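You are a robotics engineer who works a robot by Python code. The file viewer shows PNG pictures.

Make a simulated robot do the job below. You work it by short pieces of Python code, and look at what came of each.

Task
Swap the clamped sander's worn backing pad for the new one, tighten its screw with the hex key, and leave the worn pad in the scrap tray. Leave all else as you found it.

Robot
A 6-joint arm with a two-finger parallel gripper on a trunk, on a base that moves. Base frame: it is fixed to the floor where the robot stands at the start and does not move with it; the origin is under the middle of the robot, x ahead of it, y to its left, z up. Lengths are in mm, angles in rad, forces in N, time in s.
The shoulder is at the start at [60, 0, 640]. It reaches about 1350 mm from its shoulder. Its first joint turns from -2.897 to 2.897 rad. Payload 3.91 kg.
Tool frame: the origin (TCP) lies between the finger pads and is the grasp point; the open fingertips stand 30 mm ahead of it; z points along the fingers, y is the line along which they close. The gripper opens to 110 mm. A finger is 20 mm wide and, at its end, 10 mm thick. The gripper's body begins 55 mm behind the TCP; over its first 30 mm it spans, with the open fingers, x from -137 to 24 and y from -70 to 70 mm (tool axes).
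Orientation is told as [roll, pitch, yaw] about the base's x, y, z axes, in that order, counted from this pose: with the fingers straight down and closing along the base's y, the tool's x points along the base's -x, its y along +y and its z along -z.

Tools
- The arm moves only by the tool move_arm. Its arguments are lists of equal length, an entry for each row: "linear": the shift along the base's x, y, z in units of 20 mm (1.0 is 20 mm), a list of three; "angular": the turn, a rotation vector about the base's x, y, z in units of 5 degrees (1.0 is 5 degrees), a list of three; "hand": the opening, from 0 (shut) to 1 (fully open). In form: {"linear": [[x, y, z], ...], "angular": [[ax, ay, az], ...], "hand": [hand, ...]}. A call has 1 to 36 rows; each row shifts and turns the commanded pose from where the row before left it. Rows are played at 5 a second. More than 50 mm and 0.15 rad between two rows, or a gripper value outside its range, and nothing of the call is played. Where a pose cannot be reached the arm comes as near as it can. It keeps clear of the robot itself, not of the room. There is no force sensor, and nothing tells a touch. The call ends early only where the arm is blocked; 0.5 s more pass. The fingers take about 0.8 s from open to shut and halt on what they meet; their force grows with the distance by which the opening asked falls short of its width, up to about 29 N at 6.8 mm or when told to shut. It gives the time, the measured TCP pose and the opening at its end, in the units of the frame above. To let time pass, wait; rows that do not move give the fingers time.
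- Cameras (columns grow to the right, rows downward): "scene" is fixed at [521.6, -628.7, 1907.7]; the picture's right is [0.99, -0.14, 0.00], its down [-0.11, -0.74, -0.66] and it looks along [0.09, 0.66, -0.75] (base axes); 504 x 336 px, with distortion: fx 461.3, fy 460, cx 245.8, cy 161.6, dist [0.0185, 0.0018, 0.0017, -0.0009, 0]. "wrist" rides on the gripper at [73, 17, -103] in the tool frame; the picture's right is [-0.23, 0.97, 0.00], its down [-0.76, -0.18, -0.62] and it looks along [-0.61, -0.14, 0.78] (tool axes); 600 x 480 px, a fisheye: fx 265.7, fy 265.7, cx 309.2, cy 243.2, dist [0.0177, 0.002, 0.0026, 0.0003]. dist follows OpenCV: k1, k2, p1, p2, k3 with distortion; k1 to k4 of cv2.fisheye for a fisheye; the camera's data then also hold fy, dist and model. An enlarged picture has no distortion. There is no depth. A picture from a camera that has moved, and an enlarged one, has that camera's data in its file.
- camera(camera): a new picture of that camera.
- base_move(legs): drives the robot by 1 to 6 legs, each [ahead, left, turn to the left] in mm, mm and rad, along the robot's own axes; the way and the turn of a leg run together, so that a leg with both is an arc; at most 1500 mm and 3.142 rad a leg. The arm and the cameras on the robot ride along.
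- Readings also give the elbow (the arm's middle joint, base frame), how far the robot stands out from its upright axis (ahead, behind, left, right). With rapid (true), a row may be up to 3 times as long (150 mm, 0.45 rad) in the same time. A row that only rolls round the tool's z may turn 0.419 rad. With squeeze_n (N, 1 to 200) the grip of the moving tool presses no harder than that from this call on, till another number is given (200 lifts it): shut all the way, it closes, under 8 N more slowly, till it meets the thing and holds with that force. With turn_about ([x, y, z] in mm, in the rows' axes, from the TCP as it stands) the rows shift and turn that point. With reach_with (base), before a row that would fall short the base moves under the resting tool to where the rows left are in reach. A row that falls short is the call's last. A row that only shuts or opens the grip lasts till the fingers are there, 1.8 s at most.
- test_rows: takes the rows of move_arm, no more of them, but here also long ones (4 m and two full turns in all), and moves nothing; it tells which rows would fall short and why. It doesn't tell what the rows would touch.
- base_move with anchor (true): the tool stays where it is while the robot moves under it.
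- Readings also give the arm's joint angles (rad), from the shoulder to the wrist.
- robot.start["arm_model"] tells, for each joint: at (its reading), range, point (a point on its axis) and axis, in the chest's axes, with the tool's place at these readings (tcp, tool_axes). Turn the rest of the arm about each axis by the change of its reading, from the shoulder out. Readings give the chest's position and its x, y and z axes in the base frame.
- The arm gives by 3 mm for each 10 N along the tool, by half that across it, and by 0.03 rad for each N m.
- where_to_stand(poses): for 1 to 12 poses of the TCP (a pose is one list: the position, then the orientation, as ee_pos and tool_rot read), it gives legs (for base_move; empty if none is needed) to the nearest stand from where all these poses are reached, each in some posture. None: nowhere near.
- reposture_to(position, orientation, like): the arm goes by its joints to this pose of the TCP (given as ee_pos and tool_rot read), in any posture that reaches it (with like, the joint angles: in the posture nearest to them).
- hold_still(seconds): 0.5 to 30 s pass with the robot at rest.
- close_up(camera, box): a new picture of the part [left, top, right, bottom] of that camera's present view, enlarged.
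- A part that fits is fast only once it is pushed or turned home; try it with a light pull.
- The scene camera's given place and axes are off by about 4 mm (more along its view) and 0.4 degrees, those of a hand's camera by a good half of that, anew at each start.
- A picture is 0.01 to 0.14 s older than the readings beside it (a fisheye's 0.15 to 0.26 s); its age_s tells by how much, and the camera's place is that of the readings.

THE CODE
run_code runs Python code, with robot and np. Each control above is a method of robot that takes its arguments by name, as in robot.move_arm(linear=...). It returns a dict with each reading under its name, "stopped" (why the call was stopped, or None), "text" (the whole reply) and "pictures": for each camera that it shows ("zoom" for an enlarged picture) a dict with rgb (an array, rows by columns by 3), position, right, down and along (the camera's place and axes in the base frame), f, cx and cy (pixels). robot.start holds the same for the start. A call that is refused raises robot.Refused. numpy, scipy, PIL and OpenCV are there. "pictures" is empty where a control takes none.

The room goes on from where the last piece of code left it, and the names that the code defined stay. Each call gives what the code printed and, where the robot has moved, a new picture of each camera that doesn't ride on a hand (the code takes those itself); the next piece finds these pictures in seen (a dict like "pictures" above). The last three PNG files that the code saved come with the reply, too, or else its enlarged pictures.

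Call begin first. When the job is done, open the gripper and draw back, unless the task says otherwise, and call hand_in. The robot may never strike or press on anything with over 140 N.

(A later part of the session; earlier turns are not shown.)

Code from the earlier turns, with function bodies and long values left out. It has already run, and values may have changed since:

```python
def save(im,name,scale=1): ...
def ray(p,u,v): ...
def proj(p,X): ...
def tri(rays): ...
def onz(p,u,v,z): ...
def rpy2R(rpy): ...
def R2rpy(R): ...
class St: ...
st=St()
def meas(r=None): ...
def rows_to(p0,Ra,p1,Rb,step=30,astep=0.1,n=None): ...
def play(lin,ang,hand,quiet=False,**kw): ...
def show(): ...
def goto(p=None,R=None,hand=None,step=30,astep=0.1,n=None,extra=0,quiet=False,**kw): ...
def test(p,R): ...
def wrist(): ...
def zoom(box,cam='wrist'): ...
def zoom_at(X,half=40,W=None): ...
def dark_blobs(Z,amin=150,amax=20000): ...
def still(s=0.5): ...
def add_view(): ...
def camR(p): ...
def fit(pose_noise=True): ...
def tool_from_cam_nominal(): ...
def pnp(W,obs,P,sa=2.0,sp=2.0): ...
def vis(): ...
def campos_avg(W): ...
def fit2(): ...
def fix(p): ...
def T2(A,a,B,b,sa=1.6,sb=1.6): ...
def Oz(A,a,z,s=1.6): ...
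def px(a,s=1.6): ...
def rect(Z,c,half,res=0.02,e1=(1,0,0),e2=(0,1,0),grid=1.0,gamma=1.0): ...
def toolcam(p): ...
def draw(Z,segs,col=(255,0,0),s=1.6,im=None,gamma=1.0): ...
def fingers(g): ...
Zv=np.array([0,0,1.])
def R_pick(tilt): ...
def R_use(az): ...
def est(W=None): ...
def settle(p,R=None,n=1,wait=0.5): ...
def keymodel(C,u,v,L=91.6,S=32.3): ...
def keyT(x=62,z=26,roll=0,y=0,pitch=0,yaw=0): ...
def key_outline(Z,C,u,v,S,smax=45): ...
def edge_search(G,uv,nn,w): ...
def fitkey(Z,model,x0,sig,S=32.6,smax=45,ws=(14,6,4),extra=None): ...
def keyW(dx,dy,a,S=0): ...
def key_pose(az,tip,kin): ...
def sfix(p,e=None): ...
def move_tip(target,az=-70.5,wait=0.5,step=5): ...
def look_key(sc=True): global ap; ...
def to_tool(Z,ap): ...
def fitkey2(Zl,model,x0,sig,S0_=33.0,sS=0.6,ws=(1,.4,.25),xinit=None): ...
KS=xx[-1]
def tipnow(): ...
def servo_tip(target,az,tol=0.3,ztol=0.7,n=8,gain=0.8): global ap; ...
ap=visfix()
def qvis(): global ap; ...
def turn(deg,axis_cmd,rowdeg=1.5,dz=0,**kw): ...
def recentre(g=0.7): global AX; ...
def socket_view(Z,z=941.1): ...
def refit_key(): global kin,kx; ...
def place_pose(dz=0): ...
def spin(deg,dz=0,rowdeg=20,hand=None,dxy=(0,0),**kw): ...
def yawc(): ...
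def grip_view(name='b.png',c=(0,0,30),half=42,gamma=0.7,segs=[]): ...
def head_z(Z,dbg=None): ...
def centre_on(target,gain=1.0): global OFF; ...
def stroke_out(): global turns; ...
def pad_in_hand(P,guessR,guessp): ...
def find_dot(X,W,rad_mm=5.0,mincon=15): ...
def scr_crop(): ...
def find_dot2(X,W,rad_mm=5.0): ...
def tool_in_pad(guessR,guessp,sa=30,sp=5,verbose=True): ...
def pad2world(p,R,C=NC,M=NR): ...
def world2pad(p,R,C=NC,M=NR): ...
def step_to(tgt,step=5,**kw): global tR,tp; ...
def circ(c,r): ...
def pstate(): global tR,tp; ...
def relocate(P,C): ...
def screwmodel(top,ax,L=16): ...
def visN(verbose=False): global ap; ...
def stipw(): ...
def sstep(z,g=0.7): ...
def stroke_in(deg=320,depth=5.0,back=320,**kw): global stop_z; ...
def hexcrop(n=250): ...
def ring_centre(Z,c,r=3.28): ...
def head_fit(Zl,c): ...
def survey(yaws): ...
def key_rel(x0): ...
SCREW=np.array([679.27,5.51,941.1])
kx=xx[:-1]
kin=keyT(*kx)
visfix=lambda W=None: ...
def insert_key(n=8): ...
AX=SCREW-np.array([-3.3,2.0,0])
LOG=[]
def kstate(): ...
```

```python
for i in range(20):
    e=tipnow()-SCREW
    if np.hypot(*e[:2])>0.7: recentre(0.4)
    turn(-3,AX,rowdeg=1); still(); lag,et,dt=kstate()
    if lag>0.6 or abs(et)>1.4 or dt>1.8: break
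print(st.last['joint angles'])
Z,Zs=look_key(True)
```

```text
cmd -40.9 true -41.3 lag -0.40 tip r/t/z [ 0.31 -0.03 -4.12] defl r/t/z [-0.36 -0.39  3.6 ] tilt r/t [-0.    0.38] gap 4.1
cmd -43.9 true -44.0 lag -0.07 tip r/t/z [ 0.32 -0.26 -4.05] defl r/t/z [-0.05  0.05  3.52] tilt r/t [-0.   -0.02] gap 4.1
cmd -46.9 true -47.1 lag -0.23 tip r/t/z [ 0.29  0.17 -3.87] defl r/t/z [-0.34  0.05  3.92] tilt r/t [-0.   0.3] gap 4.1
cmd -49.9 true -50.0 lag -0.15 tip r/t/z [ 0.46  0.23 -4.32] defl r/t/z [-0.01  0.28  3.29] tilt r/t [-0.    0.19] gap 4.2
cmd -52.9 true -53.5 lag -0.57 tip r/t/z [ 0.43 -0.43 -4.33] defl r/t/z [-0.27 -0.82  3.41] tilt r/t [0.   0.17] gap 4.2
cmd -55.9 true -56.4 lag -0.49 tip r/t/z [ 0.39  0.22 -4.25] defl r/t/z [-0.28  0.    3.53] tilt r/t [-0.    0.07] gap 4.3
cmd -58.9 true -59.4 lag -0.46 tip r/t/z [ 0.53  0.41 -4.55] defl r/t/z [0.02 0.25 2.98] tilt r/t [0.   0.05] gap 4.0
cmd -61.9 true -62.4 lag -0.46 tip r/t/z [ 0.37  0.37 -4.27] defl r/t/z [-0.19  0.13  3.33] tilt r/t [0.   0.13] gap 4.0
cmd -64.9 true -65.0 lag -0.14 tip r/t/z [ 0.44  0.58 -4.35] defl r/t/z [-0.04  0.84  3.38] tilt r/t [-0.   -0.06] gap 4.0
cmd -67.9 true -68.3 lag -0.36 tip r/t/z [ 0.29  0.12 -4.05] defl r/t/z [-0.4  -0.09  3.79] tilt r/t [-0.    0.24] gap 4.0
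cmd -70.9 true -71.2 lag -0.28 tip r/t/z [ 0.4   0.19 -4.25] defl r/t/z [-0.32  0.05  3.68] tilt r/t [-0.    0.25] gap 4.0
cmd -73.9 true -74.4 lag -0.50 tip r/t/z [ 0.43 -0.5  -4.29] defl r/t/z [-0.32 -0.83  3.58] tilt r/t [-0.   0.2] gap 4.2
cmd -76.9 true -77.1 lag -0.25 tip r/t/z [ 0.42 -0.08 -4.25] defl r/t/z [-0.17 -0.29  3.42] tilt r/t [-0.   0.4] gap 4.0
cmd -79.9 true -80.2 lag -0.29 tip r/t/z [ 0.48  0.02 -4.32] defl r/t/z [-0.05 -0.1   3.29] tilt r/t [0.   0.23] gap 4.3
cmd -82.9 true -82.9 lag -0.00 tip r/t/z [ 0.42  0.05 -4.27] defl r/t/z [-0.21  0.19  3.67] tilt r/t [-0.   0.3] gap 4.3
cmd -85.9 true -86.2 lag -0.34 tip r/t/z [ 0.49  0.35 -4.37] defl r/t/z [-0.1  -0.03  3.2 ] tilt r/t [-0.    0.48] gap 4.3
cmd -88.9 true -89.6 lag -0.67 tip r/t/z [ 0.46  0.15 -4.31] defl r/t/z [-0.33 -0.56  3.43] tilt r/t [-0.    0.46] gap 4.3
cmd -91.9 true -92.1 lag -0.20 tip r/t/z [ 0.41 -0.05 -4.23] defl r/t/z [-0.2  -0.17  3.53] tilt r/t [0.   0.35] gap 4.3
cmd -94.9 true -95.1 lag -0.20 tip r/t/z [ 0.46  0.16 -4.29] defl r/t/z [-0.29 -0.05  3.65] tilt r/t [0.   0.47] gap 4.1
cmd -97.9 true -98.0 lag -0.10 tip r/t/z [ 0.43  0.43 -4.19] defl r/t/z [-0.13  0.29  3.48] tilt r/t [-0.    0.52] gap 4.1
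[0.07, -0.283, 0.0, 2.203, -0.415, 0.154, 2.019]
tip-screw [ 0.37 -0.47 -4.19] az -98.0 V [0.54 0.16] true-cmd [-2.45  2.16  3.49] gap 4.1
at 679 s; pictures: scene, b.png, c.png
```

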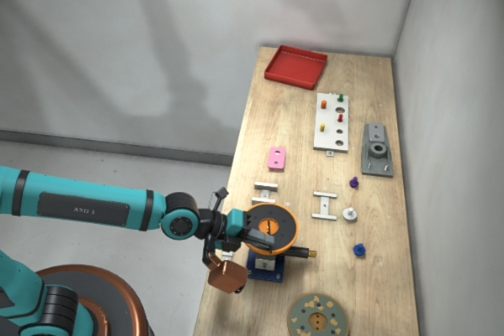

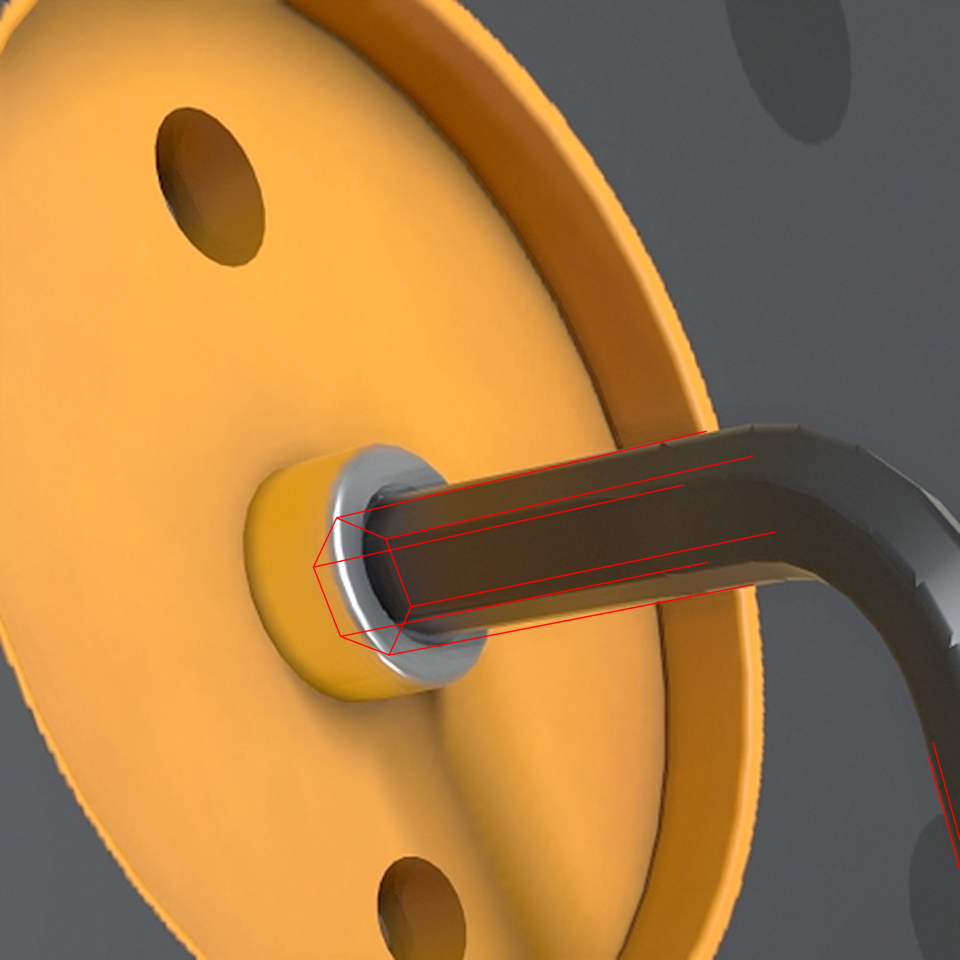

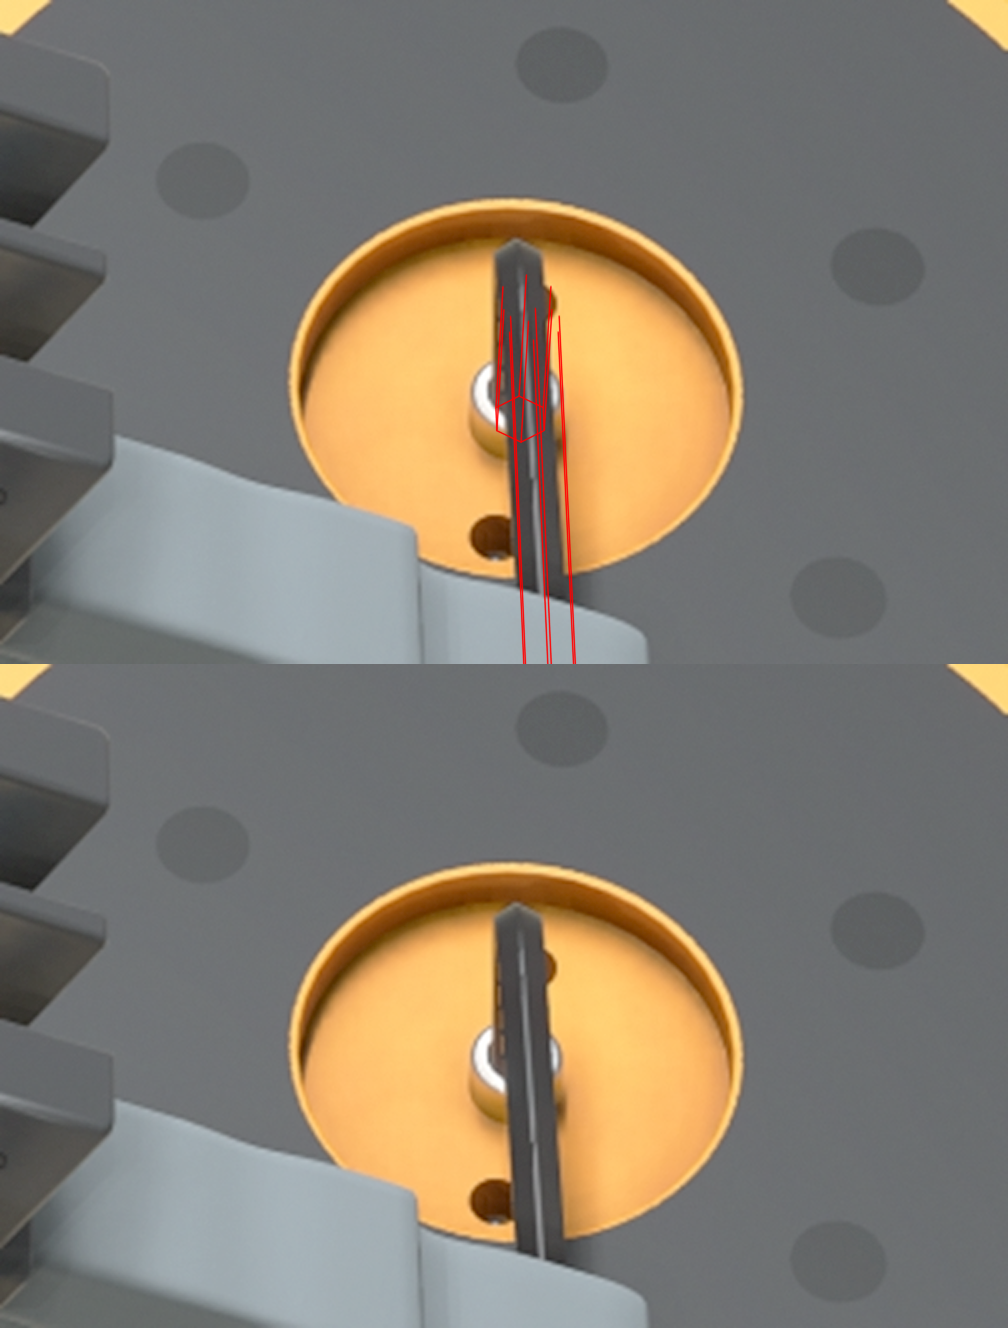

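```python
def key_out():
    turn(1.5,AX)
    for i in range(3):
        goto(st.p+[0,0,2],step=1,quiet=True); still(); kstate()
    goto(st.p+[0,0,10],step=5,quiet=True); still(); visN()
key_out()
HZ=[ap(zoom_at(SCREW,30))]
turn(18,AX,rowdeg=3); still(); visN(True); HZ.append(ap(zoom_at(SCREW,30)))
def refit2():
    global kx,kin
    W=wrist(); u,v=proj(toolcam(W),[45,-10,28]); K=toolcam(zoom([u-65,v-65,u+65,v+65])); Zs=sfix(zoom([247,210,289,238],'scene'))
    xx=fitkey2([(K,45,10),(to_tool(Zs,ap),40,7)],keyT,kx,[1,1.,1.5,.3,1.5,.5],S0_=KS,sS=0.05); kx=xx[:-1]; kin=keyT(*kx); C,u,v=kin
    save(draw(Zs,keymodel(ap.p+ap.R@C,ap.R@u,ap.R@v,S=KS),s=2,gamma=0.6),'c.png'); save(draw(K,keymodel(*kin,S=KS),gamma=0.6),'b.png')
refit2()
turn(45,AX,rowdeg=4); still(); visN(True); HZ.append(ap(zoom_at(SCREW,30))); print(tipnow()-SCREW,st.last['joint angles'])
print(head_fit(HZ,[679.27,5.51,941.1]))
save(np.hstack([rect(Z,[679.27,5.51,941.05],6.5,0.026) for Z in HZ]),'a.png')
```

```text
cmd -96.4 true -96.5 lag -0.13 tip r/t/z [ 0.43 -0.45 -3.94] defl r/t/z [-0.29 -0.33  2.14] tilt r/t [-0.    0.13] gap 4.0
cmd -96.4 true -96.5 lag -0.08 tip r/t/z [ 0.39 -0.54 -2.61] defl r/t/z [-0.32 -0.27  1.53] tilt r/t [0.   0.02] gap 4.0
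cmd -96.4 true -96.6 lag -0.17 tip r/t/z [ 1.68 -0.48  0.8 ] defl r/t/z [ 0.93 -0.35  2.92] tilt r/t [-0.    0.08] gap 4.0
visN [0, 1, 2, 3, 4, 5] [1.73 1.02 1.7  0.09 0.25 0.56] 13.2
fitkey2 [62.1  24.65 -1.04 -0.14  0.91  0.15 32.69] sd [0.06 0.15 0.19 0.07 0.2  0.11 0.05] [49, 45] 84.2
visN [0, 1, 2, 3, 4, 5] [-0.12  0.29  1.53 -0.    0.8   0.42] 5.4
[-0.11  0.6  12.67] [0.34, 0.019, 0.0, 1.885, 1.154, 1.204, -0.19]
(array([679.28,   5.51, 941.18]), [0.021748288261710713, 0.01765263671048357, 0.030339677416625965])
at 692 s; pictures: scene, c.png, b.png, a.png
```

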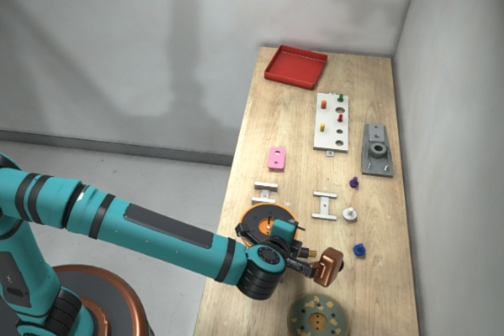

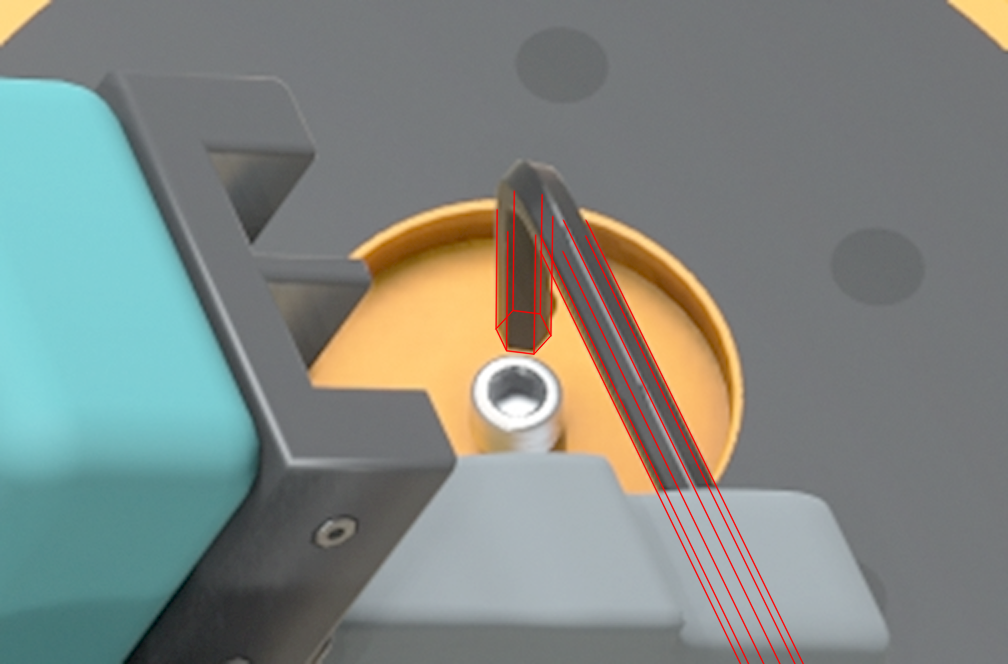

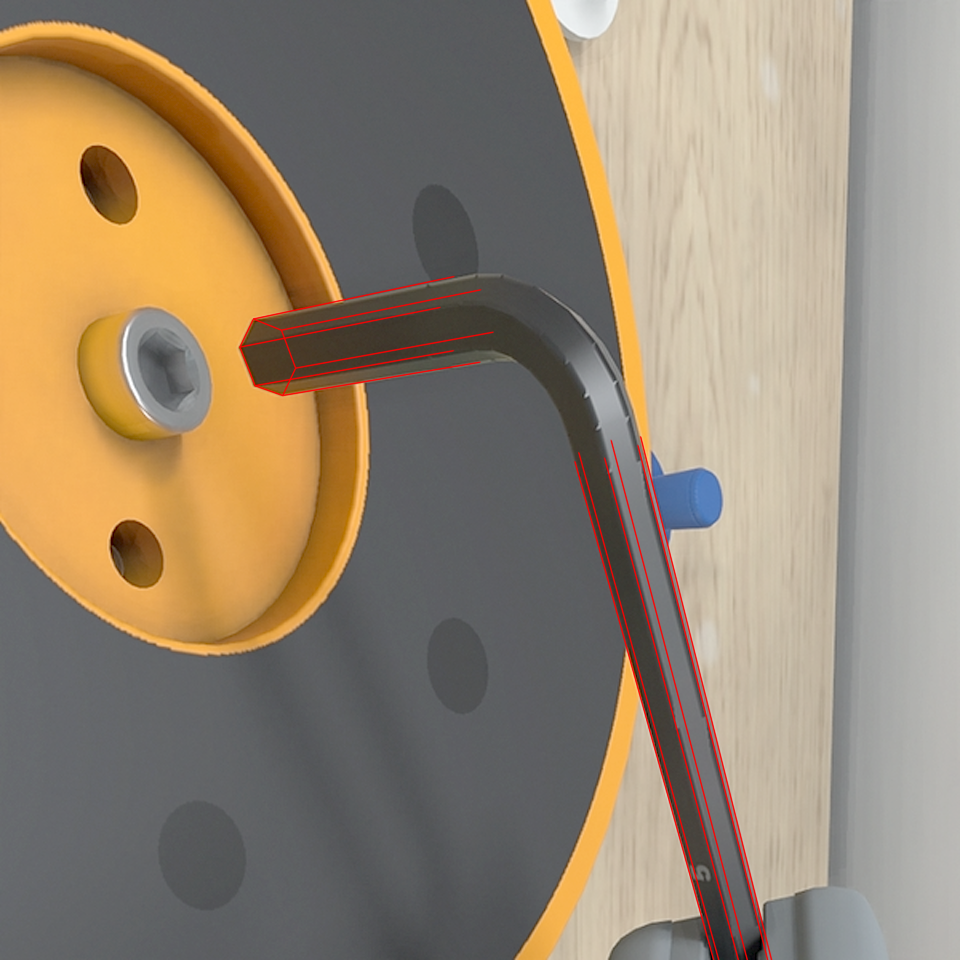

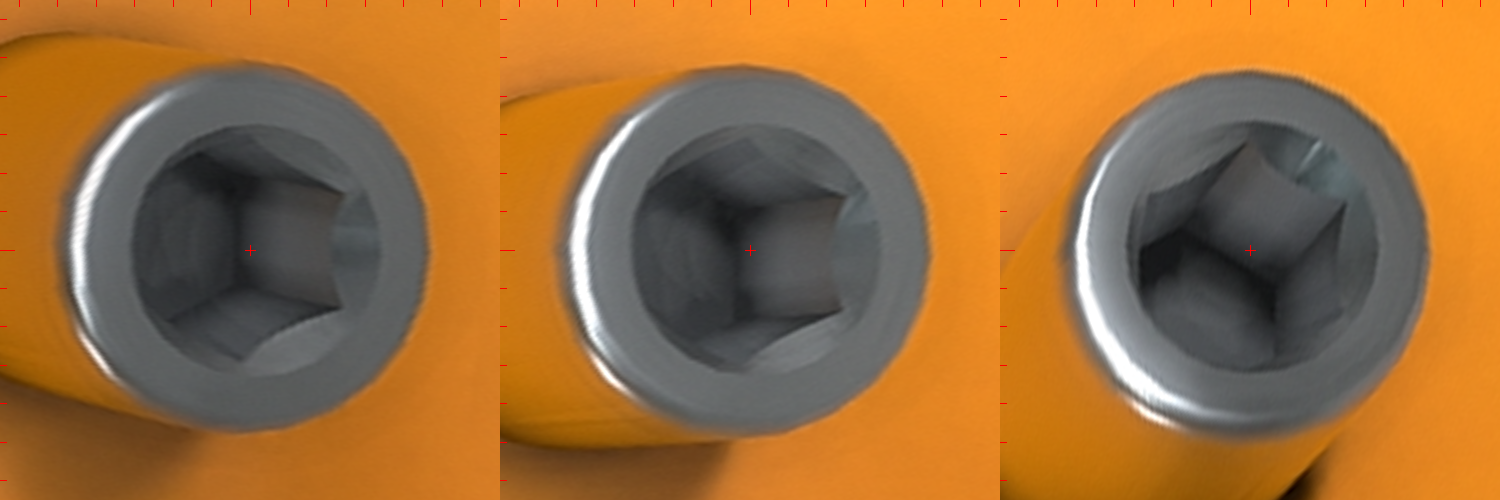

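```python
def insert_key(n=12):
    zf=[(ap.p-st.p)[2]]; wig=[(0.5,0),(-0.25,0.45),(-0.5,-0.5),(0.2,-0.4),(0.5,0.4),(-0.4,0.3)]; w=0
    for k in range(n):
        e=tipnow()-SCREW; over=(ap.p-st.p)[2]-np.mean(zf)
        if e[2]<-3.0 and over>0.3: print('seated'); return True
        if over>1.2 and e[2]>-2.2:
            d=np.r_[wig[w%6],0.0]; w+=1
        else: d=np.r_[-0.4*e[:2],-1.0]
        goto(st.p+d,quiet=True); still(); visN(); e=tipnow()-SCREW
        if e[2]>0.3: zf.append((ap.p-st.p)[2])
        print('tip',e,'true-cmd',ap.p-st.p)
    return False
move_tip(SCREW+[0,0,4],az=-32.7); visN(); print(tipnow()-SCREW)
servo_tip(SCREW+[0,0,1.5],-32.7,tol=0.4,n=5,gain=0.6)
insert_key(); Z,Zs=look_key(False)
```

```text
[-0.12  0.15  2.96]
   tip err [-0.6  -0.77 -0.5 ]
   tip err [-0.5  -0.26  0.24]
   tip err [0.88 0.54 0.35]
   tip err [-0.19  0.23  1.13]
   tip err [-0.12 -0.21 -0.24]
tip [-0.92  0.03  0.6 ] true-cmd [-4.3   2.52  3.41]
tip [-0.61 -0.12 -0.35] true-cmd [-4.43  2.22  3.36]
tip [ 0.19 -0.05 -1.67] true-cmd [-3.67  2.33  2.96]
tip [ 0.17 -0.06 -1.81] true-cmd [-3.67  2.24  3.79]
tip [ 0.24  0.16 -3.61] true-cmd [-3.65  2.38  3.04]
tip [ 0.23 -0.01 -3.76] true-cmd [-3.58  2.17  3.78]
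seated
tip-screw [ 0.23 -0.01 -3.76] az -32.44 V [-0.39  0.26] true-cmd [-3.58  2.17  3.79] gap 4.4
at 704 s; pictures: scene, b.png
```

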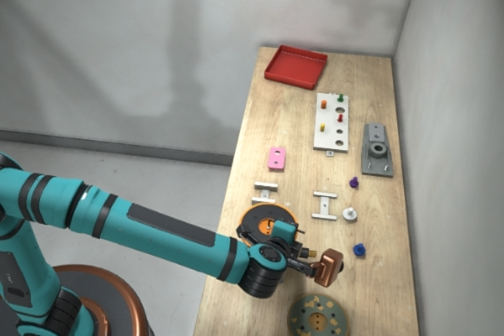

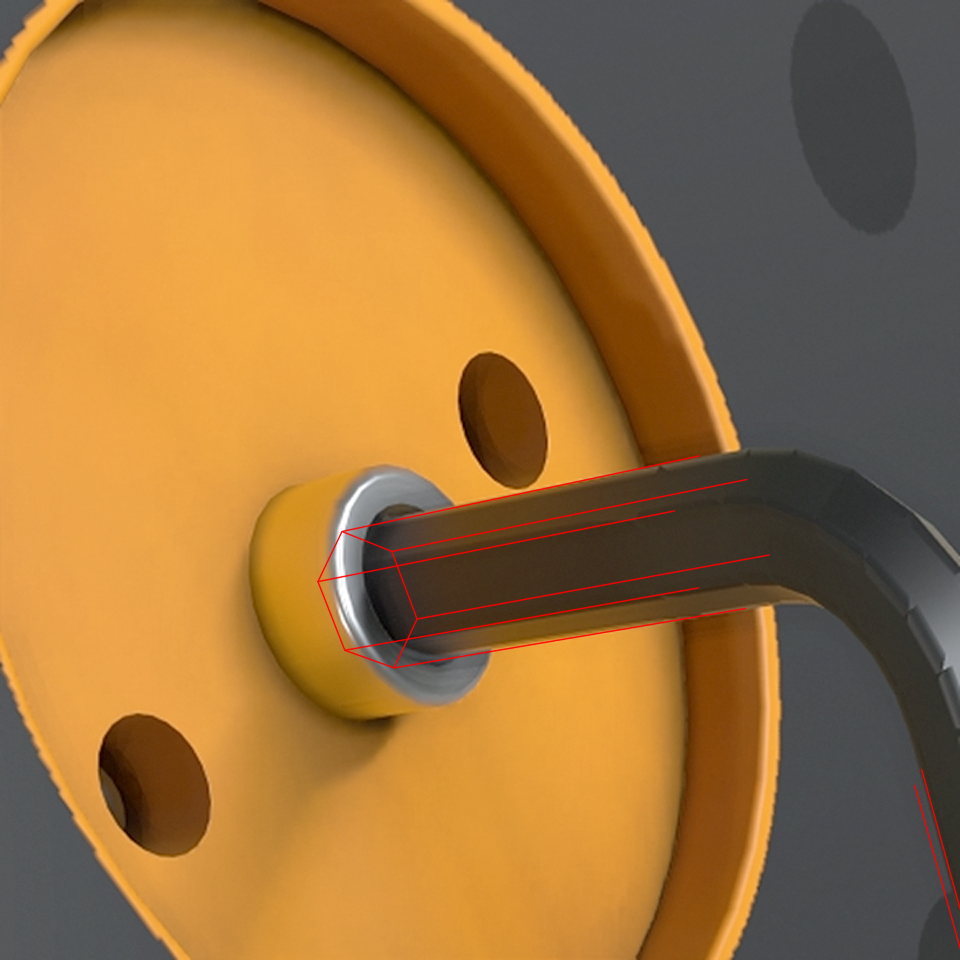

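```python
AX=SCREW-np.array([-3.6,2.2,0]); kstate()
for i in range(21):
    e=tipnow()-SCREW
    if np.hypot(*e[:2])>0.75: recentre(0.4)
    turn(-3,AX,rowdeg=1); still(); lag,et,dt=kstate()
    if lag>0.6 or abs(et)>1.4 or dt>1.8: break
print(st.last['joint angles'])
Z,Zs=look_key(True)
```

```text
cmd -32.3 true -32.4 lag -0.11 tip r/t/z [ 0.22  0.13 -3.78] defl r/t/z [-0.    0.01  3.77] tilt r/t [-0.    0.01] gap 4.4
cmd -35.3 true -35.6 lag -0.26 tip r/t/z [ 0.33  0.76 -4.05] defl r/t/z [0.08 0.65 3.52] tilt r/t [-0.   -0.21] gap 4.4
cmd -38.3 true -38.3 lag 0.04 tip r/t/z [ 0.29  0.3  -3.93] defl r/t/z [0.07 0.52 3.78] tilt r/t [-0.   -0.22] gap 4.4
cmd -41.3 true -41.5 lag -0.18 tip r/t/z [ 0.35  0.5  -4.08] defl r/t/z [-0.14  0.33  3.87] tilt r/t [-0.   -0.04] gap 4.4
cmd -44.3 true -44.3 lag 0.03 tip r/t/z [ 0.34  0.97 -4.07] defl r/t/z [0.16 1.   3.49] tilt r/t [ 0. -0.] gap 4.0
cmd -47.3 true -47.5 lag -0.17 tip r/t/z [ 0.33  0.66 -4.02] defl r/t/z [-0.2   0.57  4.03] tilt r/t [-0.   -0.12] gap 4.0
cmd -50.3 true -50.5 lag -0.22 tip r/t/z [ 0.26  0.63 -3.89] defl r/t/z [-0.37  0.45  4.28] tilt r/t [ 0.   -0.07] gap 3.9
cmd -53.3 true -53.5 lag -0.20 tip r/t/z [ 0.32  1.15 -4.05] defl r/t/z [-0.27  0.73  3.94] tilt r/t [-0.    0.25] gap 3.9
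cmd -56.3 true -56.5 lag -0.16 tip r/t/z [ 0.37  1.03 -4.15] defl r/t/z [-0.09  0.67  3.66] tilt r/t [-0.    0.23] gap 3.9
cmd -59.3 true -59.7 lag -0.37 tip r/t/z [ 0.34  0.57 -4.07] defl r/t/z [-0.15  0.11  3.73] tilt r/t [0.   0.08] gap 4.2
cmd -62.3 true -62.5 lag -0.21 tip r/t/z [ 0.47  0.13 -4.25] defl r/t/z [-0.05 -0.17  3.69] tilt r/t [-0.    0.08] gap 4.2
cmd -65.3 true -65.5 lag -0.22 tip r/t/z [ 0.44  0.55 -4.22] defl r/t/z [0.04 0.37 3.58] tilt r/t [-0.   -0.08] gap 4.2
cmd -68.3 true -68.8 lag -0.43 tip r/t/z [ 0.58  0.72 -4.49] defl r/t/z [-0.06  0.1   3.47] tilt r/t [-0.   0.2] gap 4.2
cmd -71.3 true -71.6 lag -0.23 tip r/t/z [ 0.53  0.57 -4.34] defl r/t/z [0.01 0.31 3.6 ] tilt r/t [0.   0.01] gap 4.2
cmd -74.3 true -74.6 lag -0.25 tip r/t/z [ 0.52  0.77 -4.3 ] defl r/t/z [0.08 0.28 3.41] tilt r/t [0.   0.27] gap 4.2
cmd -77.3 true -77.4 lag -0.05 tip r/t/z [ 0.58  0.72 -4.41] defl r/t/z [0.32 0.41 3.11] tilt r/t [-0.    0.32] gap 4.2
cmd -80.3 true -80.7 lag -0.37 tip r/t/z [ 0.53  0.42 -4.24] defl r/t/z [0.04 0.11 3.62] tilt r/t [-0.   -0.11] gap 4.2
cmd -83.3 true -83.5 lag -0.18 tip r/t/z [ 0.55  0.5  -4.3 ] defl r/t/z [0.15 0.07 3.39] tilt r/t [0.   0.29] gap 4.2
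cmd -86.3 true -86.4 lag -0.10 tip r/t/z [ 0.63  0.41 -4.38] defl r/t/z [0.37 0.16 3.16] tilt r/t [0.   0.18] gap 4.2
cmd -89.3 true -89.4 lag -0.05 tip r/t/z [ 0.58  0.22 -4.25] defl r/t/z [0.2  0.06 3.54] tilt r/t [-0.    0.13] gap 4.2
cmd -92.3 true -92.2 lag 0.12 tip r/t/z [ 0.52  0.65 -4.14] defl r/t/z [0.12 0.72 3.82] tilt r/t [-0.    0.08] gap 4.2
cmd -95.3 true -95.3 lag 0.03 tip r/t/z [ 0.51  0.2  -4.06] defl r/t/z [0.14 0.23 3.81] tilt r/t [0.   0.01] gap 4.2
[0.082, -0.274, 0.0, 2.176, -0.129, 0.211, 1.703]
tip-screw [ 0.15 -0.52 -4.06] az -95.29 V [0.02 0.17] true-cmd [-0.32  1.96  3.82] gap 4.2
at 739 s; pictures: scene, b.png, c.png
```

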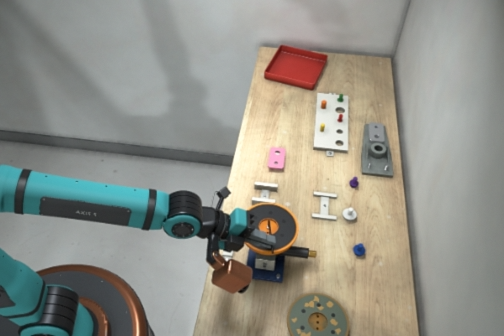

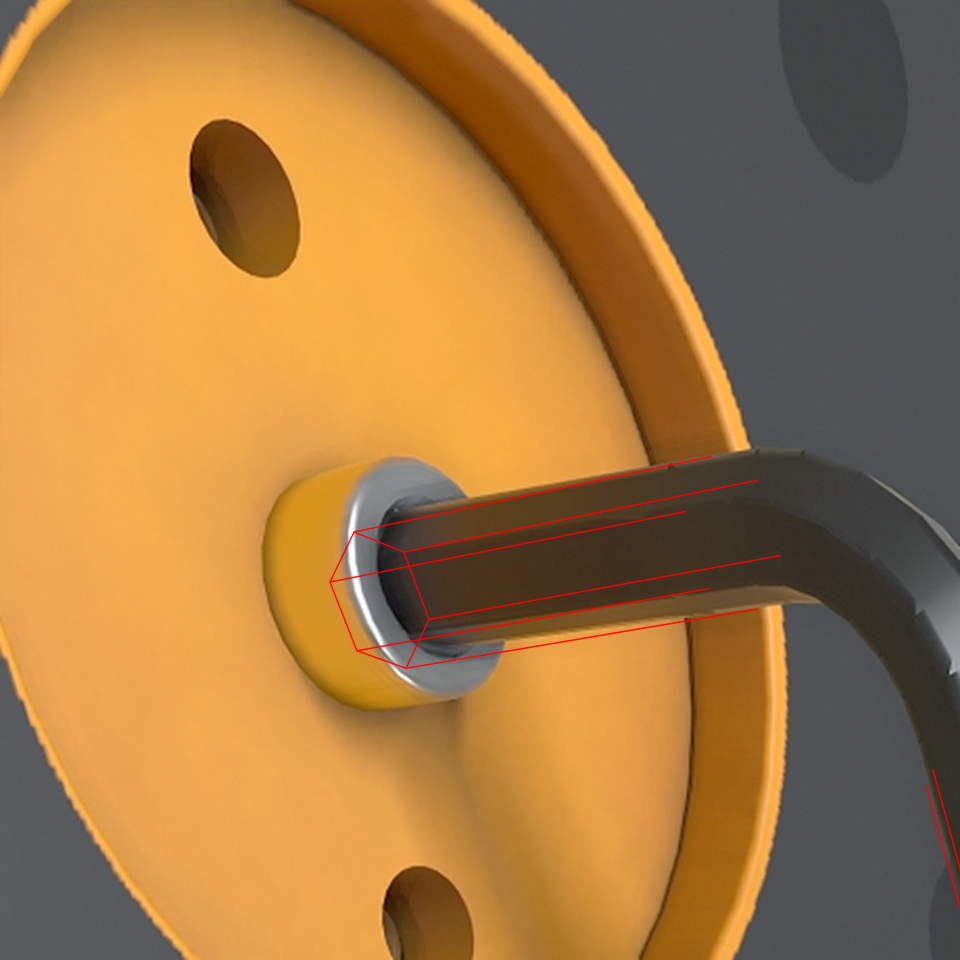

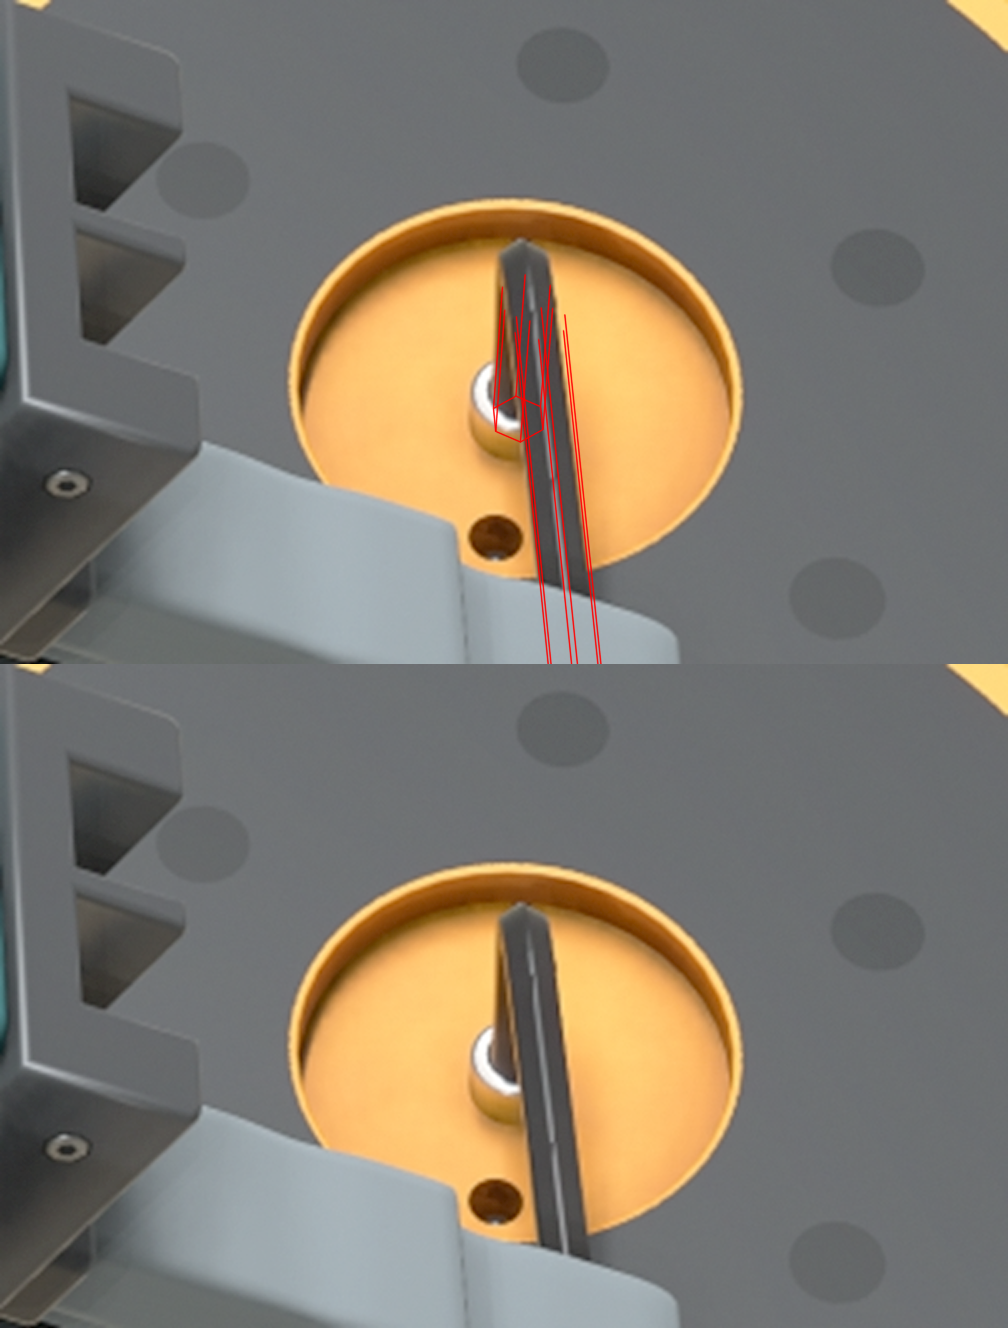

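```python
U=ap.R@kin[1]; t=np.cross(Zv,U); p0=ap.p.copy(); c0=st.p.copy()
for i in range(4):
    goto(st.p+t*1.0,quiet=True); AX=AX+t*1.0; still(); kstate(); print('   cmd moved %.2f true moved %.2f'%((st.p-c0)@t,(ap.p-p0)@t),'true-cmd',ap.p-st.p)
Z,Zs=look_key(True)
```

```text
cmd -95.3 true -95.2 lag 0.09 tip r/t/z [ 0.51  0.14 -4.05] defl r/t/z [0.22 0.21 3.71] tilt r/t [-0.    0.04] gap 4.2
   cmd moved 1.00 true moved -0.02 true-cmd [-1.34  1.97  3.71]
cmd -95.3 true -95.1 lag 0.20 tip r/t/z [ 0.5   0.28 -4.07] defl r/t/z [0.26 0.52 3.71] tilt r/t [ 0.   -0.03] gap 4.2
   cmd moved 2.00 true moved 0.29 true-cmd [-2.03  2.    3.71]
cmd -95.3 true -95.1 lag 0.22 tip r/t/z [ 0.49  0.41 -4.05] defl r/t/z [0.23 0.68 3.77] tilt r/t [-0.   -0.04] gap 4.2
   cmd moved 3.00 true moved 0.46 true-cmd [-2.86  2.11  3.77]
cmd -95.3 true -95.0 lag 0.34 tip r/t/z [ 0.45  1.69 -4.03] defl r/t/z [0.17 2.14 3.91] tilt r/t [-0.   -0.12] gap 4.0
   cmd moved 4.00 true moved 1.91 true-cmd [-2.39  2.13  3.91]
tip-screw [ 1.65 -0.58 -4.03] az -94.99 V [-0.1   0.16] true-cmd [-2.39  2.13  3.91] gap 4.0
at 742 s; pictures: scene, b.png, c.png
```

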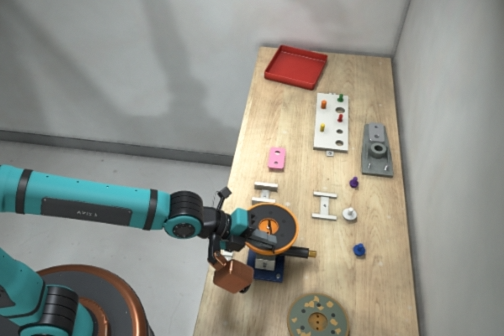

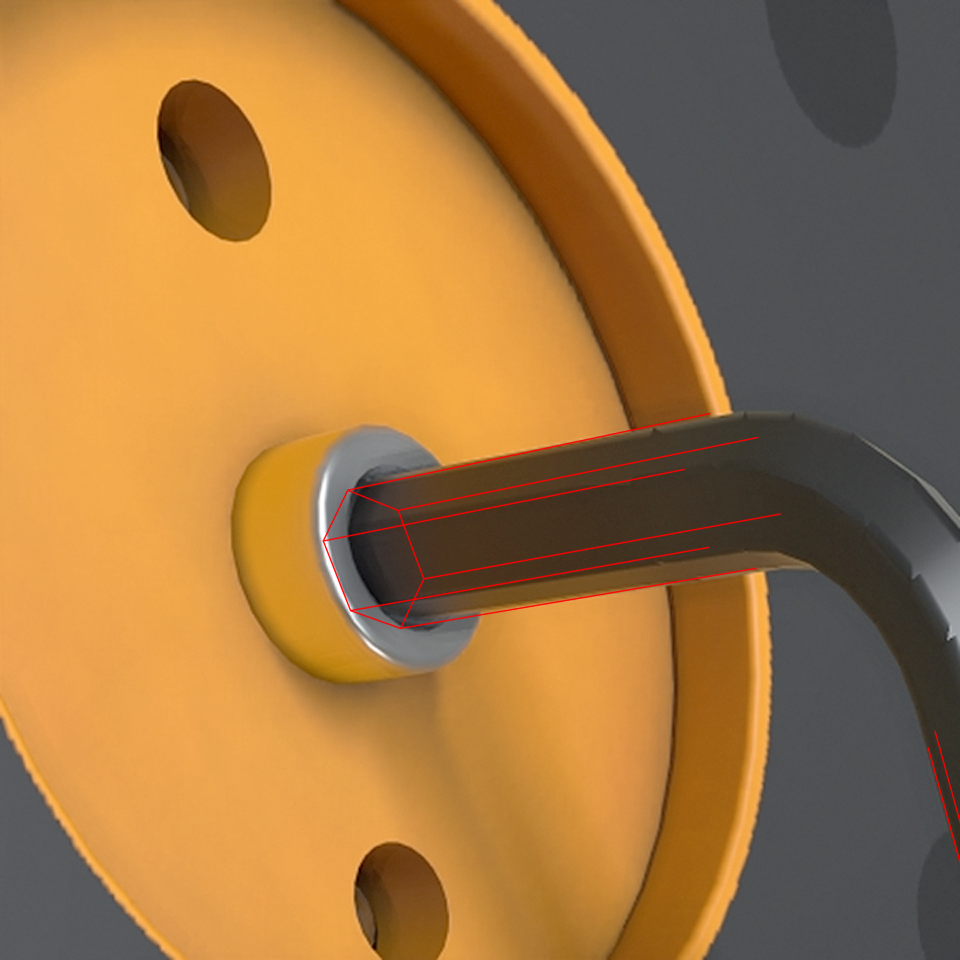

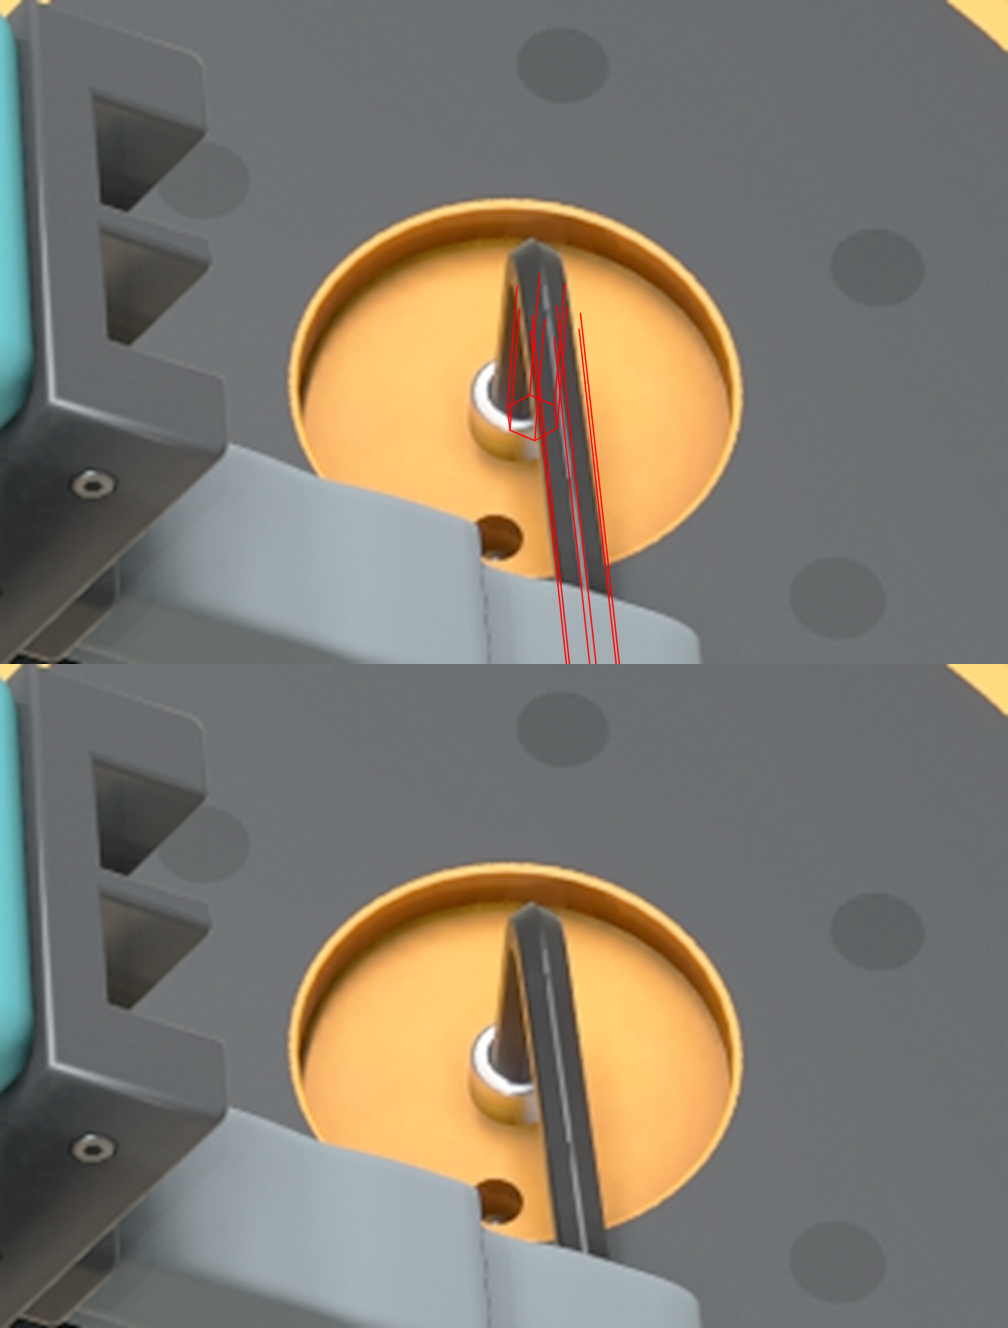

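```python
goto(st.p-t*1.2,quiet=True); AX=AX-t*1.2; still(); kstate()
key_out()
HZ=[ap(zoom_at(SCREW,30))]; print('free offset',ap.p-st.p)
turn(16,AX,rowdeg=3); still(); visN(True); HZ.append(ap(zoom_at(SCREW,30))); print('free offset',ap.p-st.p)
refit2()
FREE=[]
for k in range(3):
    turn(16,AX,rowdeg=4); still(); kstate(); FREE.append(ap.p-st.p); print('free offset',ap.p-st.p)
HZ.append(ap(zoom_at(SCREW,30)))
print(head_fit(HZ,[679.27,5.51,941.1]))
save(np.hstack([rect(Z,[679.27,5.51,941.1],6.5,0.026) for Z in HZ]),'a.png')
```

```text
cmd -95.3 true -95.1 lag 0.18 tip r/t/z [ 0.62  1.57 -4.31] defl r/t/z [0.41 1.78 3.39] tilt r/t [ 0.   -0.03] gap 3.9
cmd -93.8 true -94.2 lag -0.36 tip r/t/z [ 0.47  0.64 -3.76] defl r/t/z [-0.24  0.31  2.46] tilt r/t [-0.  -0.1] gap 3.9
cmd -93.8 true -94.0 lag -0.16 tip r/t/z [ 0.52 -0.01 -1.86] defl r/t/z [-0.    0.11  2.27] tilt r/t [ 0.   -0.37] gap 3.9
cmd -93.8 true -94.1 lag -0.25 tip r/t/z [2.55 0.89 1.43] defl r/t/z [1.9  0.84 3.68] tilt r/t [ 0.   -0.28] gap 3.9
free offset [-3.55  0.87  3.09]
visN [0, 1, 2, 3, 4, 5] [ 0.85 -0.32  3.31 -0.56  0.05  0.12] 12.3
free offset [-4.45  2.27  2.88]
fitkey2 [62.12 26.46 -1.85 -0.27  1.97  0.03 32.73] sd [0.06 0.16 0.18 0.07 0.2  0.1  0.05] [49, 48] 81.4
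cmd -60.9 true -61.0 lag -0.16 tip r/t/z [ 1.23 -0.11 10.63] defl r/t/z [ 0.86 -1.08  3.41] tilt r/t [-0.    0.69] gap 3.9
free offset [-3.83  1.1   3.41]
cmd -44.9 true -45.0 lag -0.18 tip r/t/z [ 0.79  0.9  10.01] defl r/t/z [ 0.68 -0.08  2.49] tilt r/t [0.   0.68] gap 3.9
free offset [-2.88  1.83  2.49]
cmd -28.9 true -29.1 lag -0.29 tip r/t/z [ 0.27  1.13 11.07] defl r/t/z [0.09 0.27 3.7 ] tilt r/t [-0.    0.38] gap 3.9
free offset [-3.07  2.57  3.7 ]
(array([679.32,   5.48, 941.18]), [0.0044774564060917, 0.003500792146643565, 0.00784449510916855])
at 758 s; pictures: scene, c.png, b.png, a.png
```

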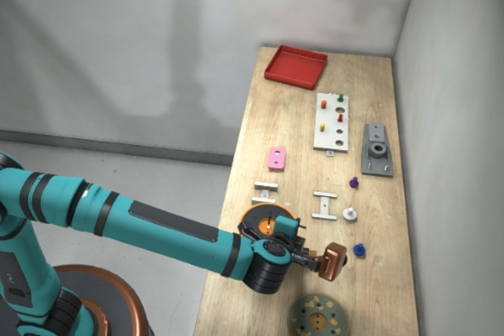

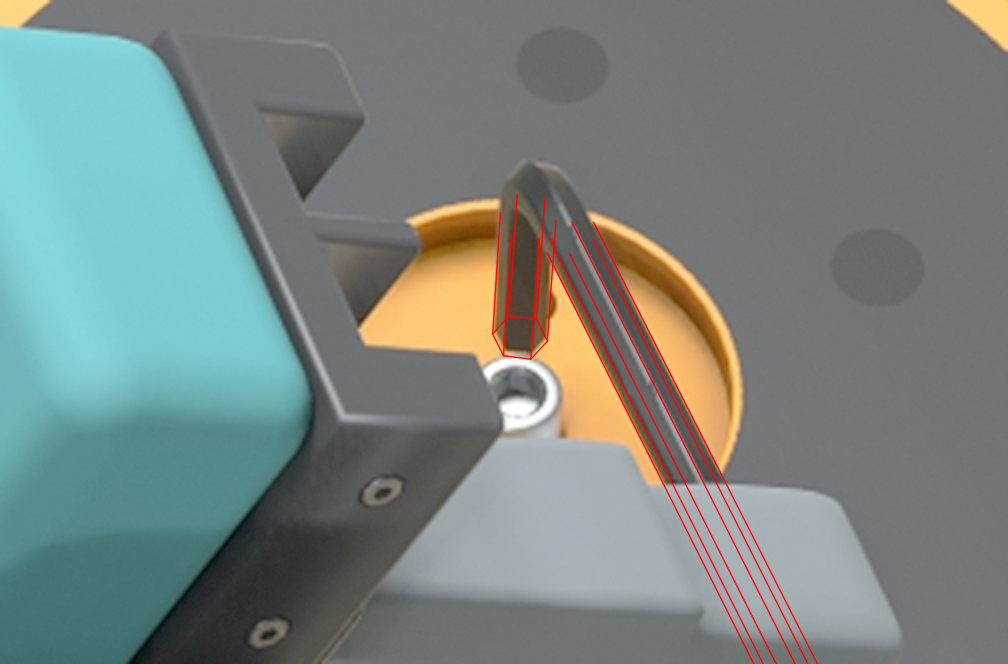

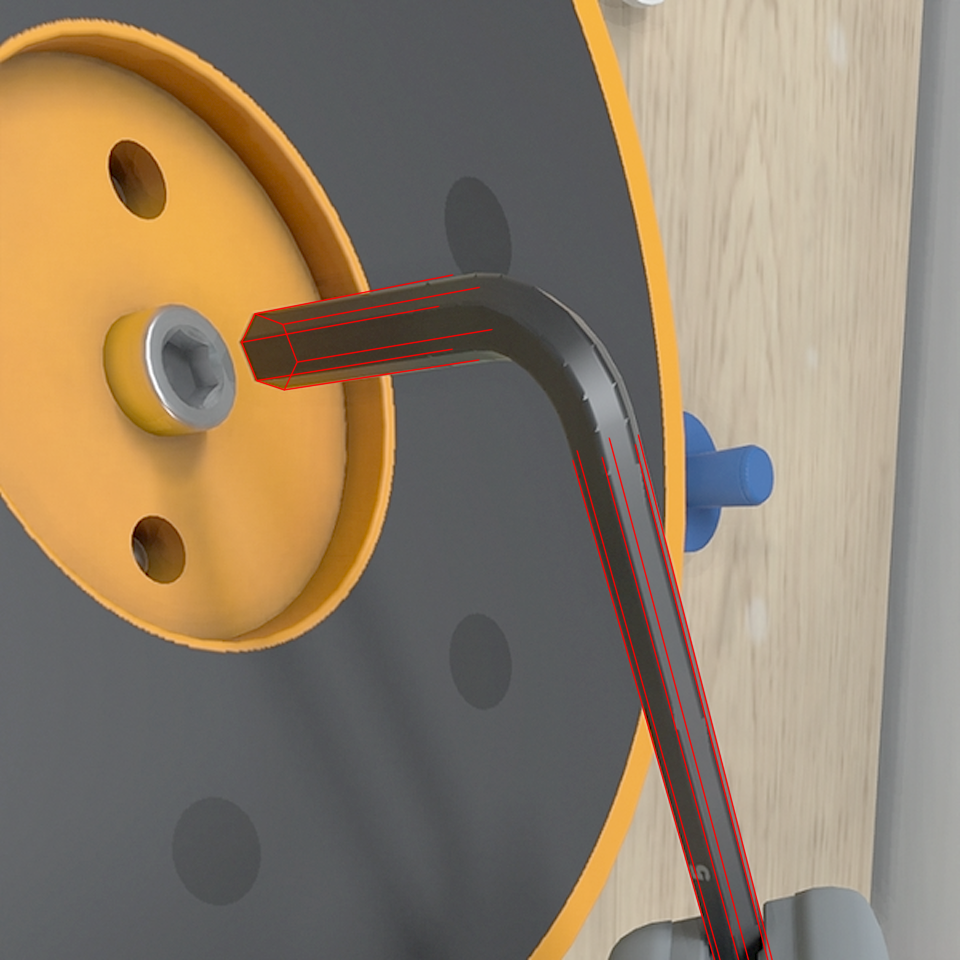

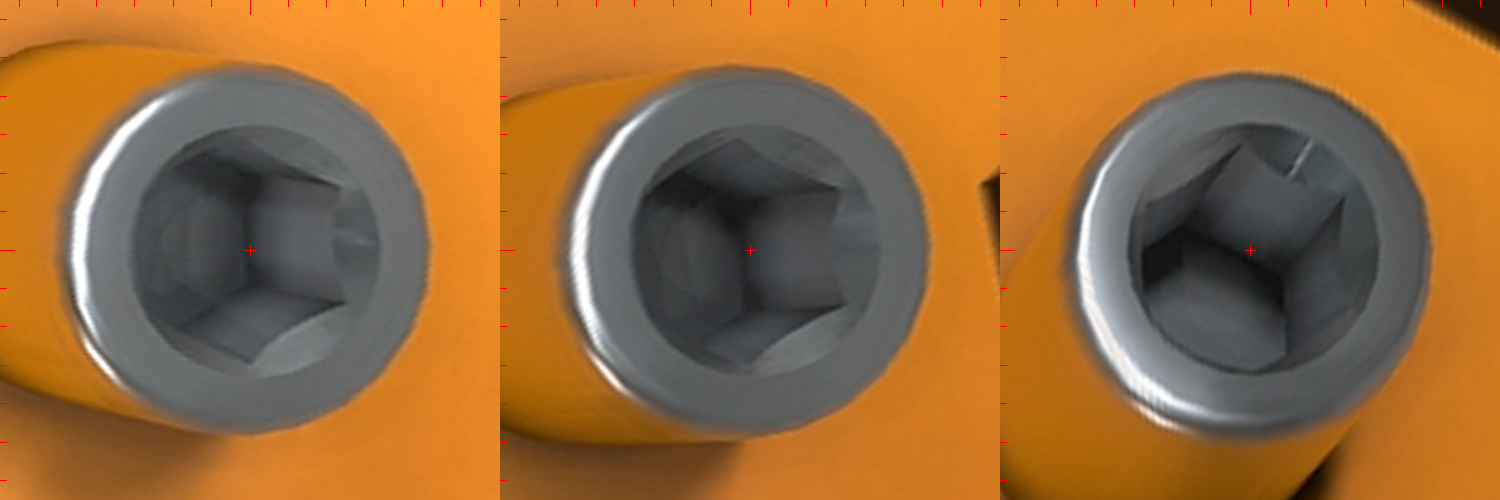

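```python
goto(st.p+[0,0,5],quiet=True); turn(-52,AX,rowdeg=4); still(); visN(True); print(tipnow()-SCREW)
refit2()
W=wrist(); u,v=proj(toolcam(W),[0,0,26]); Zg=toolcam(zoom([u-30,v-30,u+30,v+30])); save(draw(Zg,keymodel(*kin,S=KS),gamma=0.5),'a.png')
```

```text
visN [0, 1, 2, 3, 4, 5] [ 0.92  0.83  3.29  0.78 -0.47  0.41] 9.9
[ 1.96 -1.38 15.34]
fitkey2 [62.19 24.77 -1.78 -0.11  2.07  0.15 32.68] sd [0.06 0.15 0.18 0.07 0.2  0.1  0.05] [48, 46] 75.3
at 763 s; pictures: scene, c.png, b.png, a.png
```

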